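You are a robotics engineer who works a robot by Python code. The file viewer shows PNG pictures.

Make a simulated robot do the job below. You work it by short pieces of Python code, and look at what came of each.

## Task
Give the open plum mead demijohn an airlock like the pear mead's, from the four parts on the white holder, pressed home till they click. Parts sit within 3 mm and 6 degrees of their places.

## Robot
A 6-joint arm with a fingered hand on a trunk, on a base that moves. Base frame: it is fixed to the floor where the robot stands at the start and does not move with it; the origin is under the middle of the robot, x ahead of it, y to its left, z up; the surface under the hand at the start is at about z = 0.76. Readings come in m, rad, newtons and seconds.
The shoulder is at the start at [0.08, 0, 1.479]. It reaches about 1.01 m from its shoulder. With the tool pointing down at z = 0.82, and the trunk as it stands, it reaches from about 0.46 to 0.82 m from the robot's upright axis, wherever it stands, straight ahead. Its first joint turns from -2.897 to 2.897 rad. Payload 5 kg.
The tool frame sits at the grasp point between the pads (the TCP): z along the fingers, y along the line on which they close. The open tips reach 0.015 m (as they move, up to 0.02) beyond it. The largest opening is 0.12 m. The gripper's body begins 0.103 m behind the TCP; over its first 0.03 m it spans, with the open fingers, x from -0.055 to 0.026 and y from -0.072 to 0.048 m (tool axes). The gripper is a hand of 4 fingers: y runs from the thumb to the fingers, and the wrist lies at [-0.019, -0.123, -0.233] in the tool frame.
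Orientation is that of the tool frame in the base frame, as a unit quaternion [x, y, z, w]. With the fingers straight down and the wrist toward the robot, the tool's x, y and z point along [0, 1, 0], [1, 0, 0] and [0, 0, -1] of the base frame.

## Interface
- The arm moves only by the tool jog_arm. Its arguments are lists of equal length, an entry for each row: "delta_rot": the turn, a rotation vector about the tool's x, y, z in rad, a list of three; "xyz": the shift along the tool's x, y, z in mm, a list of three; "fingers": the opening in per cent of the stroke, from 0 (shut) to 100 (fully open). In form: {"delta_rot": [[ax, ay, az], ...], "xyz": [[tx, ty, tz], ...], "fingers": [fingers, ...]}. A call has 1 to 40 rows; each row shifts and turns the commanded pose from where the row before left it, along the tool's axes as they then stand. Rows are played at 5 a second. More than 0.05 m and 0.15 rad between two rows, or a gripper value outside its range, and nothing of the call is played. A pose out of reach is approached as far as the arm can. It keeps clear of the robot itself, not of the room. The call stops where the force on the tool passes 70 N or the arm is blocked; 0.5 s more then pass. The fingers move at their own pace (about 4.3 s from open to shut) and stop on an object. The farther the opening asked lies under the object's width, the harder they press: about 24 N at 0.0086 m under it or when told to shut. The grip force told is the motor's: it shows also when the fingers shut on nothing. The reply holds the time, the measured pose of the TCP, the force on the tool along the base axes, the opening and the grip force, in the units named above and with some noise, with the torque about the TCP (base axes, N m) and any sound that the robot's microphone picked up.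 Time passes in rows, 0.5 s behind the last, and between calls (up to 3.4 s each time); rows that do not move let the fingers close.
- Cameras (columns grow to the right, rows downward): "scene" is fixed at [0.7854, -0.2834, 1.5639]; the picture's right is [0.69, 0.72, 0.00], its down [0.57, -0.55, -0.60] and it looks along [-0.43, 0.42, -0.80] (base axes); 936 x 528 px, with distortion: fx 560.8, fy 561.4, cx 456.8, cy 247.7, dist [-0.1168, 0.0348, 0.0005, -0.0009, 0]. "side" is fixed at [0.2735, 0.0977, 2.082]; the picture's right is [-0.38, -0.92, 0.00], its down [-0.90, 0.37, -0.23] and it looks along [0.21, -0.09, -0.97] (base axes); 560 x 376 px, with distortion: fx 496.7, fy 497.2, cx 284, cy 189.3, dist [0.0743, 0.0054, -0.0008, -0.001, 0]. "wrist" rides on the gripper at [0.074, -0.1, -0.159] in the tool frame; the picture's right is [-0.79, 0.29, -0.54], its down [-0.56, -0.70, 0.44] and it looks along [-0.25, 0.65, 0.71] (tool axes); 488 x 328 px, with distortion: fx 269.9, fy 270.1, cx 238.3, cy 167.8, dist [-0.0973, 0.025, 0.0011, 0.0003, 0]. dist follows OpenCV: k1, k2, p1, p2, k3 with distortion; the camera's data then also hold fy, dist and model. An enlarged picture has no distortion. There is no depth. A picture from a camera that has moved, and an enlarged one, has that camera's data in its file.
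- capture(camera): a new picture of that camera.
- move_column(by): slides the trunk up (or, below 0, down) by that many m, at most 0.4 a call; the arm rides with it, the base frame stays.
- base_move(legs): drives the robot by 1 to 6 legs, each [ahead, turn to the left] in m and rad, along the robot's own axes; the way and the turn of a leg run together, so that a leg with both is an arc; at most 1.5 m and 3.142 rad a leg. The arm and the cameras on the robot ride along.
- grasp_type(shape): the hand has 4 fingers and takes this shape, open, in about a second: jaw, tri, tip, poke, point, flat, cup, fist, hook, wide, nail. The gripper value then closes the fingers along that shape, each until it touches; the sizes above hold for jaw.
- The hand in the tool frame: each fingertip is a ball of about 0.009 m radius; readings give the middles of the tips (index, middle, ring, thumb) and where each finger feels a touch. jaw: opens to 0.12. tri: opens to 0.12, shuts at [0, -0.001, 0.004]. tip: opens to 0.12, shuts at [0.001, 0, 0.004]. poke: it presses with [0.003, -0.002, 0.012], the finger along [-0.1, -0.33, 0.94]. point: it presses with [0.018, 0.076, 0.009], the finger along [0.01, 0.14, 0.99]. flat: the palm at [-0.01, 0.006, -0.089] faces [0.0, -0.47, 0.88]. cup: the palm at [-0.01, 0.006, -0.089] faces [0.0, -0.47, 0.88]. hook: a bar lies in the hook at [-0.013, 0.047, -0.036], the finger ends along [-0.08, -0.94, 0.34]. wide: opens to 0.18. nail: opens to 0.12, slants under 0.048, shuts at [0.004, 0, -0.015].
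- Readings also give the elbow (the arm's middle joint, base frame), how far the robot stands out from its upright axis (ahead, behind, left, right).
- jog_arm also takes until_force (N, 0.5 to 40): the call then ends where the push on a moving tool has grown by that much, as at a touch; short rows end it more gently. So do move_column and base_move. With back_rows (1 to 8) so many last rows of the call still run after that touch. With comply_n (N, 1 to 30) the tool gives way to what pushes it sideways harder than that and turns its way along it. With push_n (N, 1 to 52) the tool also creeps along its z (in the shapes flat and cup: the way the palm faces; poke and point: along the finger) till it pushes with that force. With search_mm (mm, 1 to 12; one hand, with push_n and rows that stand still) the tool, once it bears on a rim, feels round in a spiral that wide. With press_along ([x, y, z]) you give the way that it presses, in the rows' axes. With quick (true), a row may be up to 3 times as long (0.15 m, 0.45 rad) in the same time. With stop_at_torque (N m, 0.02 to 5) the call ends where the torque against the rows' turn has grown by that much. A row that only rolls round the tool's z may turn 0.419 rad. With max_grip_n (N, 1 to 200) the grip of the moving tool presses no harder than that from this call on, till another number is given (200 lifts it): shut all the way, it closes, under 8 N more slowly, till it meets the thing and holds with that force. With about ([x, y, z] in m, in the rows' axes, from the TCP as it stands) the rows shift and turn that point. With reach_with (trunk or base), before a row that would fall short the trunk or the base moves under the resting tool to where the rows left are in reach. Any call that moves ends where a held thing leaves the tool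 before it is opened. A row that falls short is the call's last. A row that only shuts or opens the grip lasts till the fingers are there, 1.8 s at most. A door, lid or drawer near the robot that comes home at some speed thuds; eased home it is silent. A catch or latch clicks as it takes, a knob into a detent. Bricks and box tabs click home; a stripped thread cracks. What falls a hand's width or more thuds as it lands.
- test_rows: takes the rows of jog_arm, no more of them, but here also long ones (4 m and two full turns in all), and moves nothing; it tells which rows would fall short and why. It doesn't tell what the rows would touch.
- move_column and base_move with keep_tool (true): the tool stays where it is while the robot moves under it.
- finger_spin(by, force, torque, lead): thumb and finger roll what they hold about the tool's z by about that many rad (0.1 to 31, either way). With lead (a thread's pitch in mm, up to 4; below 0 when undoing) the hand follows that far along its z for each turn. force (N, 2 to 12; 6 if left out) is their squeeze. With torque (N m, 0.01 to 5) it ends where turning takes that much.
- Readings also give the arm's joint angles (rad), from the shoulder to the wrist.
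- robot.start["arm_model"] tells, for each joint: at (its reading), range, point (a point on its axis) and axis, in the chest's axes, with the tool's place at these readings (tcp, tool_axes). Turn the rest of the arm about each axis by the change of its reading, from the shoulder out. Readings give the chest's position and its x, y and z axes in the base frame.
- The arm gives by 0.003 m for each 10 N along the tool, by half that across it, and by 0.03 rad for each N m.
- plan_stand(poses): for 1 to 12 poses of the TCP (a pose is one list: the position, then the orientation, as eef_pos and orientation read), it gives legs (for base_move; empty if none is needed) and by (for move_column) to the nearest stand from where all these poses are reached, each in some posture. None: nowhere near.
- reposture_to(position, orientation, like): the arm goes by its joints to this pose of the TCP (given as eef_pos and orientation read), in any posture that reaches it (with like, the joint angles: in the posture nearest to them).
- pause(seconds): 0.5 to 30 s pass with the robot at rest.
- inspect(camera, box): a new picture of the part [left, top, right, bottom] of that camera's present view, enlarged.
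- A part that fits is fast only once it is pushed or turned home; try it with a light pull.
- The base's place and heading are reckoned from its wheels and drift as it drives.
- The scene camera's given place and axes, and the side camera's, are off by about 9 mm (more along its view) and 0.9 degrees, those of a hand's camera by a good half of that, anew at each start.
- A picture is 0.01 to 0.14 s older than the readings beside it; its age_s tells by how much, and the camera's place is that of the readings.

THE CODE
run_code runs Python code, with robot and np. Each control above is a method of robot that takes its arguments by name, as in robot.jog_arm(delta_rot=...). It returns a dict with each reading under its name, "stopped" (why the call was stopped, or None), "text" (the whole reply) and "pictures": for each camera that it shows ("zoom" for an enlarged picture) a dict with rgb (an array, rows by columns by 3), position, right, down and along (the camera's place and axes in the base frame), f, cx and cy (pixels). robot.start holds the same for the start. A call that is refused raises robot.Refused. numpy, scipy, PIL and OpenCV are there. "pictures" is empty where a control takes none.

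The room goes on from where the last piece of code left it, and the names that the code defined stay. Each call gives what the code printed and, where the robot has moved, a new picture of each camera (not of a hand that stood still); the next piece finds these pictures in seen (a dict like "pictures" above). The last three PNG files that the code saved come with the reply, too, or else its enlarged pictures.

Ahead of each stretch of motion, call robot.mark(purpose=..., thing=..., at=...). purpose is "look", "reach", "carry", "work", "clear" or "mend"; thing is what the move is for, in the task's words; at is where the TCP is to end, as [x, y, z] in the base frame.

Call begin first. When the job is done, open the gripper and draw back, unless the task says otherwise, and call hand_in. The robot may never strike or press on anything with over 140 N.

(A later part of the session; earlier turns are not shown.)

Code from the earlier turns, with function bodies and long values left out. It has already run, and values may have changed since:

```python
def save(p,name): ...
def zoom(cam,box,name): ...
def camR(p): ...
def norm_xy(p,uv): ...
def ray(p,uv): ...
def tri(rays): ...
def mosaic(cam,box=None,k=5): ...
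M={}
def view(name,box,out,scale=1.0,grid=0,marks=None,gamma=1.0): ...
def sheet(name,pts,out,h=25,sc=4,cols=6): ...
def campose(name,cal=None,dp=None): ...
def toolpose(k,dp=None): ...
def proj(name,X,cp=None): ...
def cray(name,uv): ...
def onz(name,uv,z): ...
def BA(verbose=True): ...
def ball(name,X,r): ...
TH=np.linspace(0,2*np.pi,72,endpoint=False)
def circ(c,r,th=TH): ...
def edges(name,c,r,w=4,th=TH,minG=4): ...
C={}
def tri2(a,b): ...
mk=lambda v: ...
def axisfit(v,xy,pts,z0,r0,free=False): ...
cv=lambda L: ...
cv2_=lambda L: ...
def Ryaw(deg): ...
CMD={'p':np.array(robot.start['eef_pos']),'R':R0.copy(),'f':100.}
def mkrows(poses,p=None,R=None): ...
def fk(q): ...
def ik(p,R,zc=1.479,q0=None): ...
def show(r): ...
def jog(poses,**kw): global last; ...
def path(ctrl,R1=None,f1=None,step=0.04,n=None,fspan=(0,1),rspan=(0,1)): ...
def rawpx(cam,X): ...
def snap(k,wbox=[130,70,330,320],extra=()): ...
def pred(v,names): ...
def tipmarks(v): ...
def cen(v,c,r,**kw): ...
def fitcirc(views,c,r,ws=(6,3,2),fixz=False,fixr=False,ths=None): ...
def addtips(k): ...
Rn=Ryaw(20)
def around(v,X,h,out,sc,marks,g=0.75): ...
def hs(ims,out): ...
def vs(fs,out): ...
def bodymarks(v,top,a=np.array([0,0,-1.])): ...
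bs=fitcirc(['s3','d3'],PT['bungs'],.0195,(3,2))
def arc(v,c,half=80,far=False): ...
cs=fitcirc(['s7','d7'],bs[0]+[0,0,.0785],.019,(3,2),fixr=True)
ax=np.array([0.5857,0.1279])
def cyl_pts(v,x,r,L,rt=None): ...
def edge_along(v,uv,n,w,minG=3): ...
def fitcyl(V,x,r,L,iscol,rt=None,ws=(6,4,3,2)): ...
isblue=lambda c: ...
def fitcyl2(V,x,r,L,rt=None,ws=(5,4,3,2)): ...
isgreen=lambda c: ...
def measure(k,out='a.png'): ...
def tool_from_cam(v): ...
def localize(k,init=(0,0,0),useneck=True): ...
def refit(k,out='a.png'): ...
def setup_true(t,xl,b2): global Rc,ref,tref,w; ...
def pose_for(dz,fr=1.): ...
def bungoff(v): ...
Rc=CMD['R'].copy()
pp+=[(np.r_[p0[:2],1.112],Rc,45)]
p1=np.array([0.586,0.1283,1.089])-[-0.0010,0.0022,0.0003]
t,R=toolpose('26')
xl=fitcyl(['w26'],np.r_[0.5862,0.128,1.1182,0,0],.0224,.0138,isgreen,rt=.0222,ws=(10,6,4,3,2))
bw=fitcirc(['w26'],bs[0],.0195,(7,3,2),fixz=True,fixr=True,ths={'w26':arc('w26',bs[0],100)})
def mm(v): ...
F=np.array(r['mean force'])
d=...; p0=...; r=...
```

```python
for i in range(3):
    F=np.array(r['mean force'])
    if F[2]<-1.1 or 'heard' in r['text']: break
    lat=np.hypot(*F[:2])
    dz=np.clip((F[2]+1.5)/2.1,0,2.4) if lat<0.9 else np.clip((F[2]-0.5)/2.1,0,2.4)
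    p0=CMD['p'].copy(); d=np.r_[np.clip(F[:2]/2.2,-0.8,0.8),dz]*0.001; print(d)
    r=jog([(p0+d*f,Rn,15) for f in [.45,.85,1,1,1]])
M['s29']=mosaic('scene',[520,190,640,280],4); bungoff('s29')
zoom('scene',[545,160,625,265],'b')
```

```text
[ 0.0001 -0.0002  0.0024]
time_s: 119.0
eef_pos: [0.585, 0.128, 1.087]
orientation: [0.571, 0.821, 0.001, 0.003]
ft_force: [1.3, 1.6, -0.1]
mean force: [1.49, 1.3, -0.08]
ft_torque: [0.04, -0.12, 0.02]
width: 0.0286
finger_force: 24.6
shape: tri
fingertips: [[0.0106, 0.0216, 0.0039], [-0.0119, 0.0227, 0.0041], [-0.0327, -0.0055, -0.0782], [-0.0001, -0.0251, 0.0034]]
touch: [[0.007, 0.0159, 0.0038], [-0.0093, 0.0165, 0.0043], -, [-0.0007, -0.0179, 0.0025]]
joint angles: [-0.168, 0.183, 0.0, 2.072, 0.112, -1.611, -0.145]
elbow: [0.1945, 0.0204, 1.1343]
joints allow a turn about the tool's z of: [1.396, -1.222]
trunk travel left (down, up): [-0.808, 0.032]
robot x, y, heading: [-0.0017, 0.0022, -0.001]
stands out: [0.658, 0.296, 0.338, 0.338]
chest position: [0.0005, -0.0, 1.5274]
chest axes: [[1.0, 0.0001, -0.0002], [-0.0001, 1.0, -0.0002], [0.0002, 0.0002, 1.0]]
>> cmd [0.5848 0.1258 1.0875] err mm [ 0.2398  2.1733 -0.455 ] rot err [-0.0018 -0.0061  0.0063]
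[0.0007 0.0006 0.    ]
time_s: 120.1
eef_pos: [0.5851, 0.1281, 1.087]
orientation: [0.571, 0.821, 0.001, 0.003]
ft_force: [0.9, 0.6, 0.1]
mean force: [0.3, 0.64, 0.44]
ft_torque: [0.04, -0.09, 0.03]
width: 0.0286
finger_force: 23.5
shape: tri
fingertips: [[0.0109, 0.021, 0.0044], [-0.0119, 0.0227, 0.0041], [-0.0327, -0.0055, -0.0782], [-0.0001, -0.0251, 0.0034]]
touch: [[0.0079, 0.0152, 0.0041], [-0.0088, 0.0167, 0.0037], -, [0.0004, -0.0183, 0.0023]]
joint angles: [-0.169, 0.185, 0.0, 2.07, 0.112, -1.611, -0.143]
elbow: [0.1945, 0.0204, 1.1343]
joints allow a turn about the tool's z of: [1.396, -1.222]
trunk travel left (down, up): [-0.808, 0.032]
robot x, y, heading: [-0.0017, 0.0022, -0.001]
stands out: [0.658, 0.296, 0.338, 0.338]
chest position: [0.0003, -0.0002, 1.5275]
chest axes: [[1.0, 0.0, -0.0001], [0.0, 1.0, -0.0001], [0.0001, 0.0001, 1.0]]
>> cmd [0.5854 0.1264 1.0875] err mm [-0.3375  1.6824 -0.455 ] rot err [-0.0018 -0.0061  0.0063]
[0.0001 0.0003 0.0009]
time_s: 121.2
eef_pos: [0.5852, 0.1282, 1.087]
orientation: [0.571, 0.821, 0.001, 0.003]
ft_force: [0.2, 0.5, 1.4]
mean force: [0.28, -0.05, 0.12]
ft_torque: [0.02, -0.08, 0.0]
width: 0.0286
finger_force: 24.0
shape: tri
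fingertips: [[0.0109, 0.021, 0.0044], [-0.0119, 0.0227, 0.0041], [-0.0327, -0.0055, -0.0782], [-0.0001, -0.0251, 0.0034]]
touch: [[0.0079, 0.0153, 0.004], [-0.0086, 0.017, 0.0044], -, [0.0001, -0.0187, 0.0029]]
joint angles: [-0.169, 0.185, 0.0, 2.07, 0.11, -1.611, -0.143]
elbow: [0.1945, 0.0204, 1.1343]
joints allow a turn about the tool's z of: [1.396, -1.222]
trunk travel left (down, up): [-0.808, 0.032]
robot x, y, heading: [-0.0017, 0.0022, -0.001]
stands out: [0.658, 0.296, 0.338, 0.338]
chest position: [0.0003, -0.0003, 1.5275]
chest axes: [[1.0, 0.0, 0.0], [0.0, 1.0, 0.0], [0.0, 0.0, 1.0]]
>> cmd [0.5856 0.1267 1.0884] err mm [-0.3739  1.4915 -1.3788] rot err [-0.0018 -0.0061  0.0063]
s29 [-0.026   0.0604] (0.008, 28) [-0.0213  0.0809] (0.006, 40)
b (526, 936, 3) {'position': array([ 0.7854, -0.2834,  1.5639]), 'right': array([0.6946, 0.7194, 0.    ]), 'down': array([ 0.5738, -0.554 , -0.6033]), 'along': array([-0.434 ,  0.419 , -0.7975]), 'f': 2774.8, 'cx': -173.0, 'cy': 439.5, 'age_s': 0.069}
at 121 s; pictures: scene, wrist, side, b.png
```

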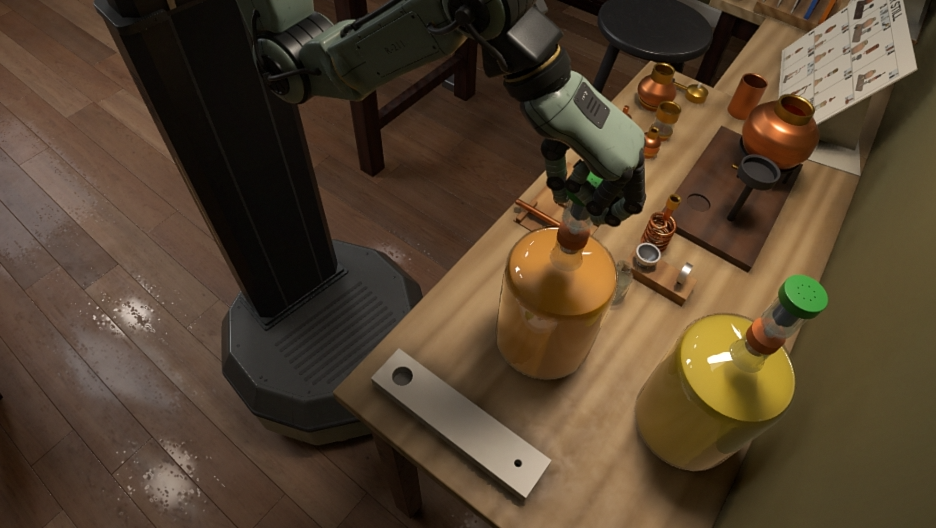

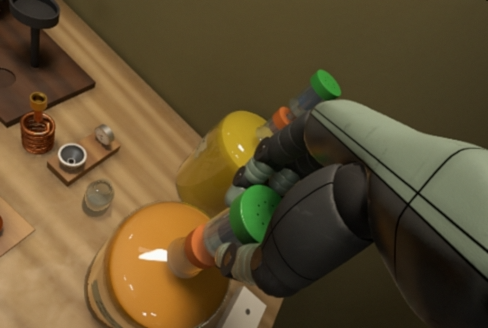

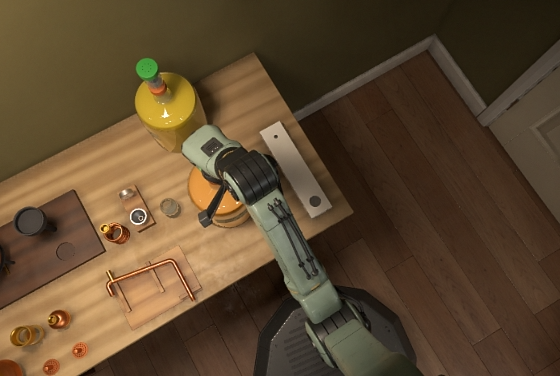

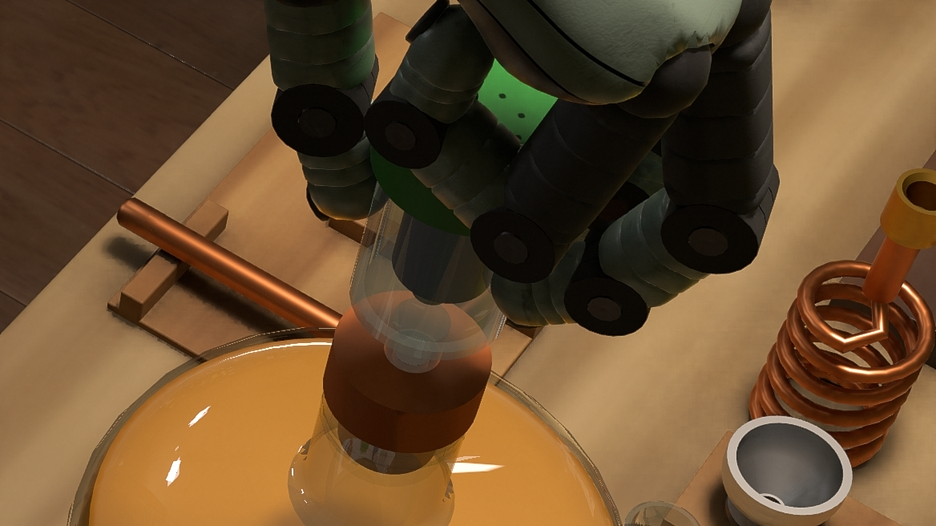

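```python
p0=CMD['p'].copy(); end=np.array([0.53,0.27,1.17])
robot.mark(purpose='clear',thing='finished airlock on the plum mead demijohn',at=end.tolist())
r=jog([(p0,Rn,54)])
if 'heard' not in r['text'] and 'touch' not in r:
    pp=path([p0+[0,0,0.03],p0+[0,0,0.055],p0+[0,0,0.085],[0.56,0.19,1.175],end],Rn,70,step=0.03,fspan=(0.3,1))
    print(np.array([p[0] for p in pp]))
    r=jog(pp)
M['s30']=mosaic('scene',[490,150,660,390],4); M['d30']=mosaic('side',[170,130,270,235],5); bungoff('s30'); V=['s30','d30']
xl=fitcyl(V,np.r_[ax,1.1184,0,0],.0224,.0138,isgreen,rt=.0222); print('lid',xl, fitcirc(V,np.r_[ax,1.1185],.02215,(3,2)))
print('bung',fitcirc(V,bs[0],.0195,(3,2),fixr=True,ths={v:arc(v,bs[0],90) for v in V}))
def mm(v): return [(cyl_pts(v,np.r_[ax,1.1184,0,0],.0224,.0138,.0222)[0],(255,255,255)),(cyl_pts(v,np.r_[ax,1.1081,0,0],.0119,.039)[0],(255,0,255)),(proj(v,circ(bs[0],.0195,TH[::2])),(0,255,255))]
hs([around(v,cs[0]-[0,0,.045],h,None,400/h,mm(v),0.7) for v,h in [('s30',210),('d30',110)]],'a.png')
zoom('scene',[480,150,850,480],'b')
```

```text
time_s: 122.9
eef_pos: [0.5851, 0.1282, 1.0869]
orientation: [0.572, 0.821, 0.0, 0.001]
ft_force: [-0.9, 0.0, 0.0]
mean force: [0.26, -0.01, 0.14]
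ft_torque: [0.03, -0.03, 0.01]
width: 0.0642
finger_force: 0.1
shape: tri
fingertips: [[0.0121, 0.0407, 0.0056], [-0.0111, 0.0408, 0.0034], [-0.0334, -0.0083, -0.0653], [-0.0006, -0.0432, 0.0027]]
joint angles: [-0.169, 0.187, 0.0, 2.068, 0.11, -1.614, -0.143]
elbow: [0.1938, 0.0198, 1.1345]
joints allow a turn about the tool's z of: [1.396, -1.222]
trunk travel left (down, up): [-0.808, 0.032]
robot x, y, heading: [-0.0017, 0.0022, -0.001]
stands out: [0.669, 0.296, 0.338, 0.338]
chest position: [0.0003, -0.0003, 1.5275]
chest axes: [[1.0, 0.0, 0.0], [0.0, 1.0, 0.0], [0.0, 0.0, 1.0]]
>> cmd [0.5856 0.1267 1.0884] err mm [-0.4739  1.4915 -1.4788] rot err [-0.0011 -0.0016  0.0047]
[[0.5856 0.1267 1.0928]
 [0.5856 0.1267 1.1051]
 [0.5856 0.1267 1.1237]
 [0.5856 0.1268 1.1469]
 [0.5805 0.1392 1.1675]
 [0.5703 0.1646 1.1726]
 [0.5602 0.1907 1.1733]
 [0.5507 0.2153 1.1728]
 [0.5424 0.237  1.1719]
 [0.5359 0.2544 1.1709]
 [0.5316 0.2658 1.1703]
 [0.53   0.27   1.17  ]]
time_s: 125.6
eef_pos: [0.5303, 0.2718, 1.17]
orientation: [0.571, 0.821, 0.001, 0.001]
ft_force: [-0.6, 0.0, 0.3]
ft_torque: [0.03, 0.02, -0.01]
width: 0.0823
finger_force: 0.1
shape: tri
fingertips: [[0.0106, 0.0505, 0.0055], [-0.0109, 0.0506, 0.0037], [-0.0334, -0.0083, -0.0653], [-0.0005, -0.0524, 0.0036]]
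joint angles: [-0.555, 0.321, 0.0, 2.175, -0.129, -1.857, 0.124]
elbow: [0.2209, 0.086, 1.1566]
joints allow a turn about the tool's z of: [0.698, -1.047]
trunk travel left (down, up): [-0.808, 0.032]
robot x, y, heading: [-0.0017, 0.0022, -0.001]
stands out: [0.619, 0.296, 0.338, 0.338]
chest position: [0.0003, -0.0001, 1.5275]
chest axes: [[1.0, 0.0, 0.0], [0.0, 1.0, -0.0001], [0.0, 0.0001, 1.0]]
>> cmd [0.53 0.27 1.17] err mm [0.3 1.8 0. ] rot err [ 0.0005 -0.0028  0.0063]
s30 [-0.0513  0.0101] (0.055, 31) [-0.0188  0.0472] (0.004, 40)
lid (array([ 0.5857,  0.1278,  1.1186, -0.001 ,  0.005 ]), np.float64(0.24680264618247605), 107) (array([0.5858, 0.1277, 1.1185]), 0.02224, 0.094, 138)
bung (array([0.5857, 0.128 , 1.0363]), 0.0195, 0.019, 66)
b (526, 936, 3) {'position': array([ 0.7854, -0.2834,  1.5639]), 'right': array([0.6946, 0.7194, 0.    ]), 'down': array([ 0.5738, -0.554 , -0.6033]), 'along': array([-0.434 ,  0.419 , -0.7975]), 'f': 834.9, 'cx': 135.6, 'cy': 154.4, 'age_s': 0.095}
at 126 s; pictures: scene, wrist, side, a.png, b.png
```

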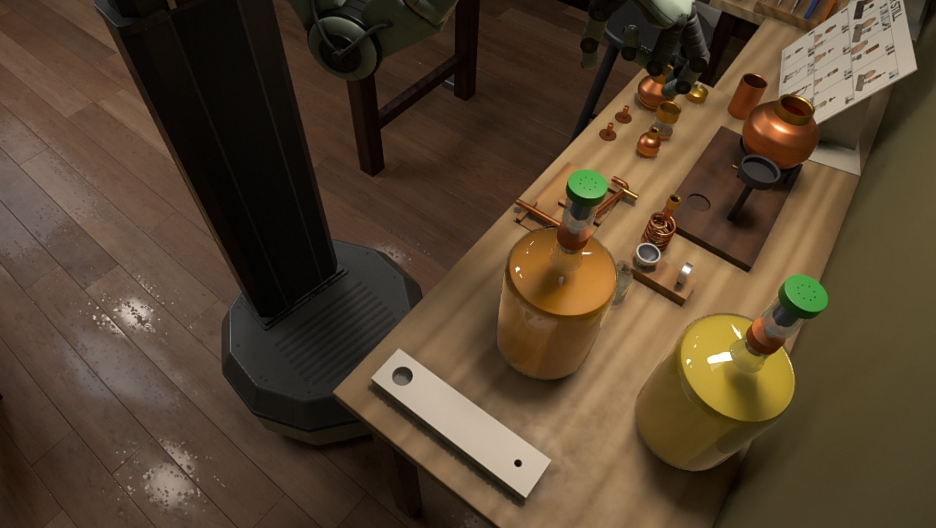

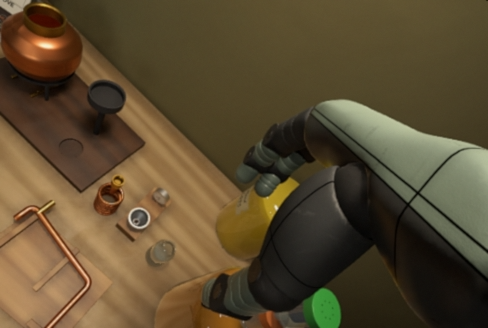

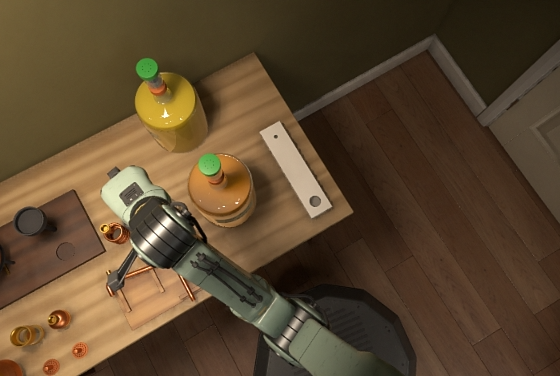

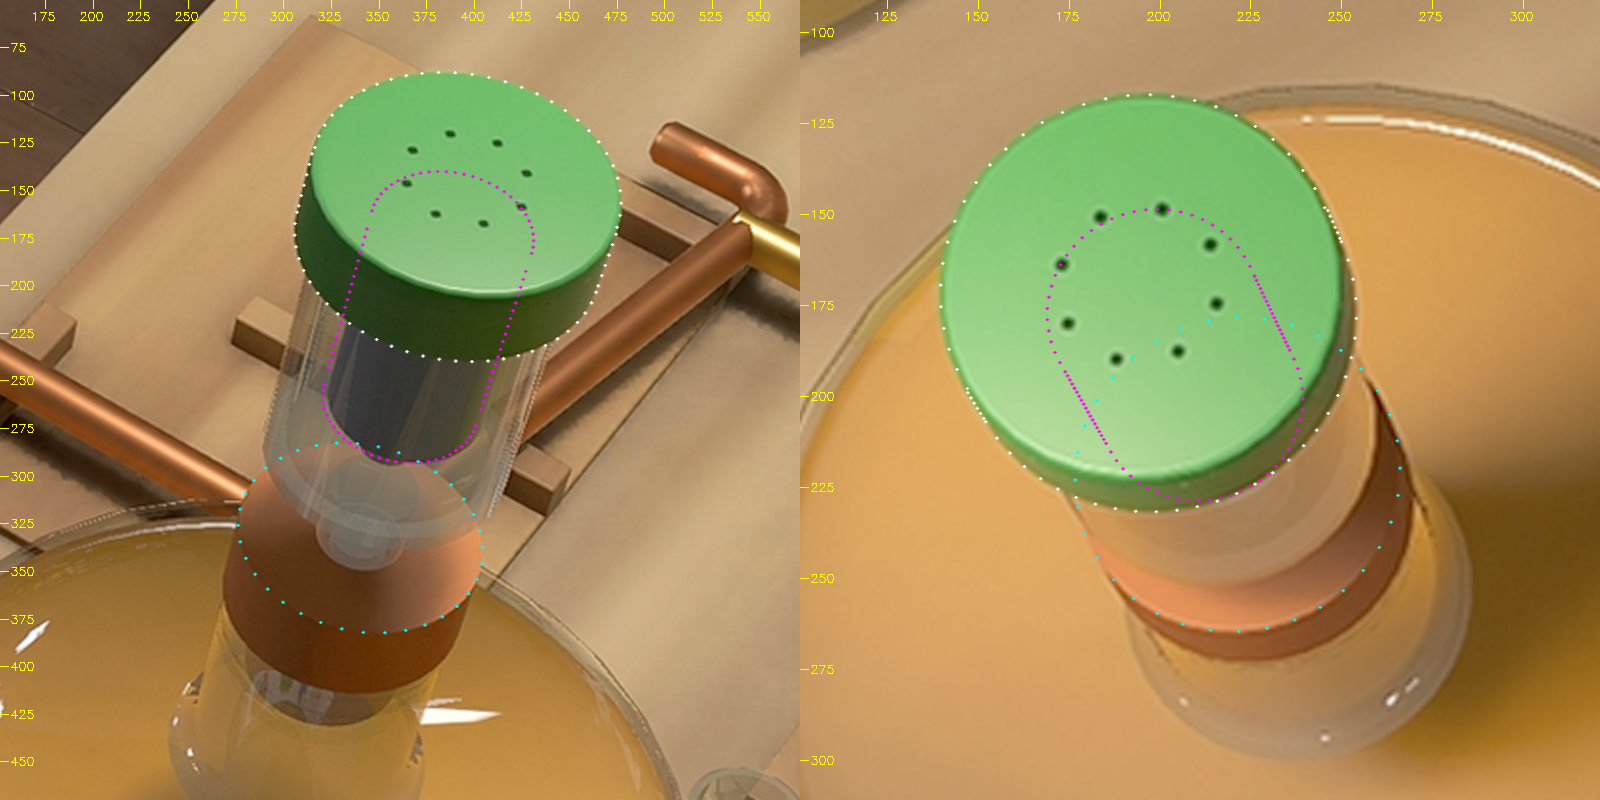

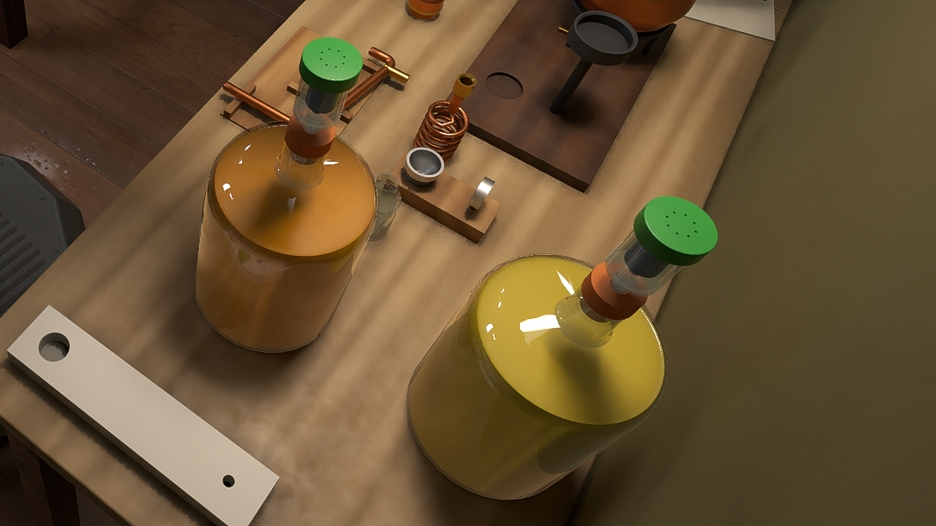

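Request:
hand_in()

```text
Handed in.
```

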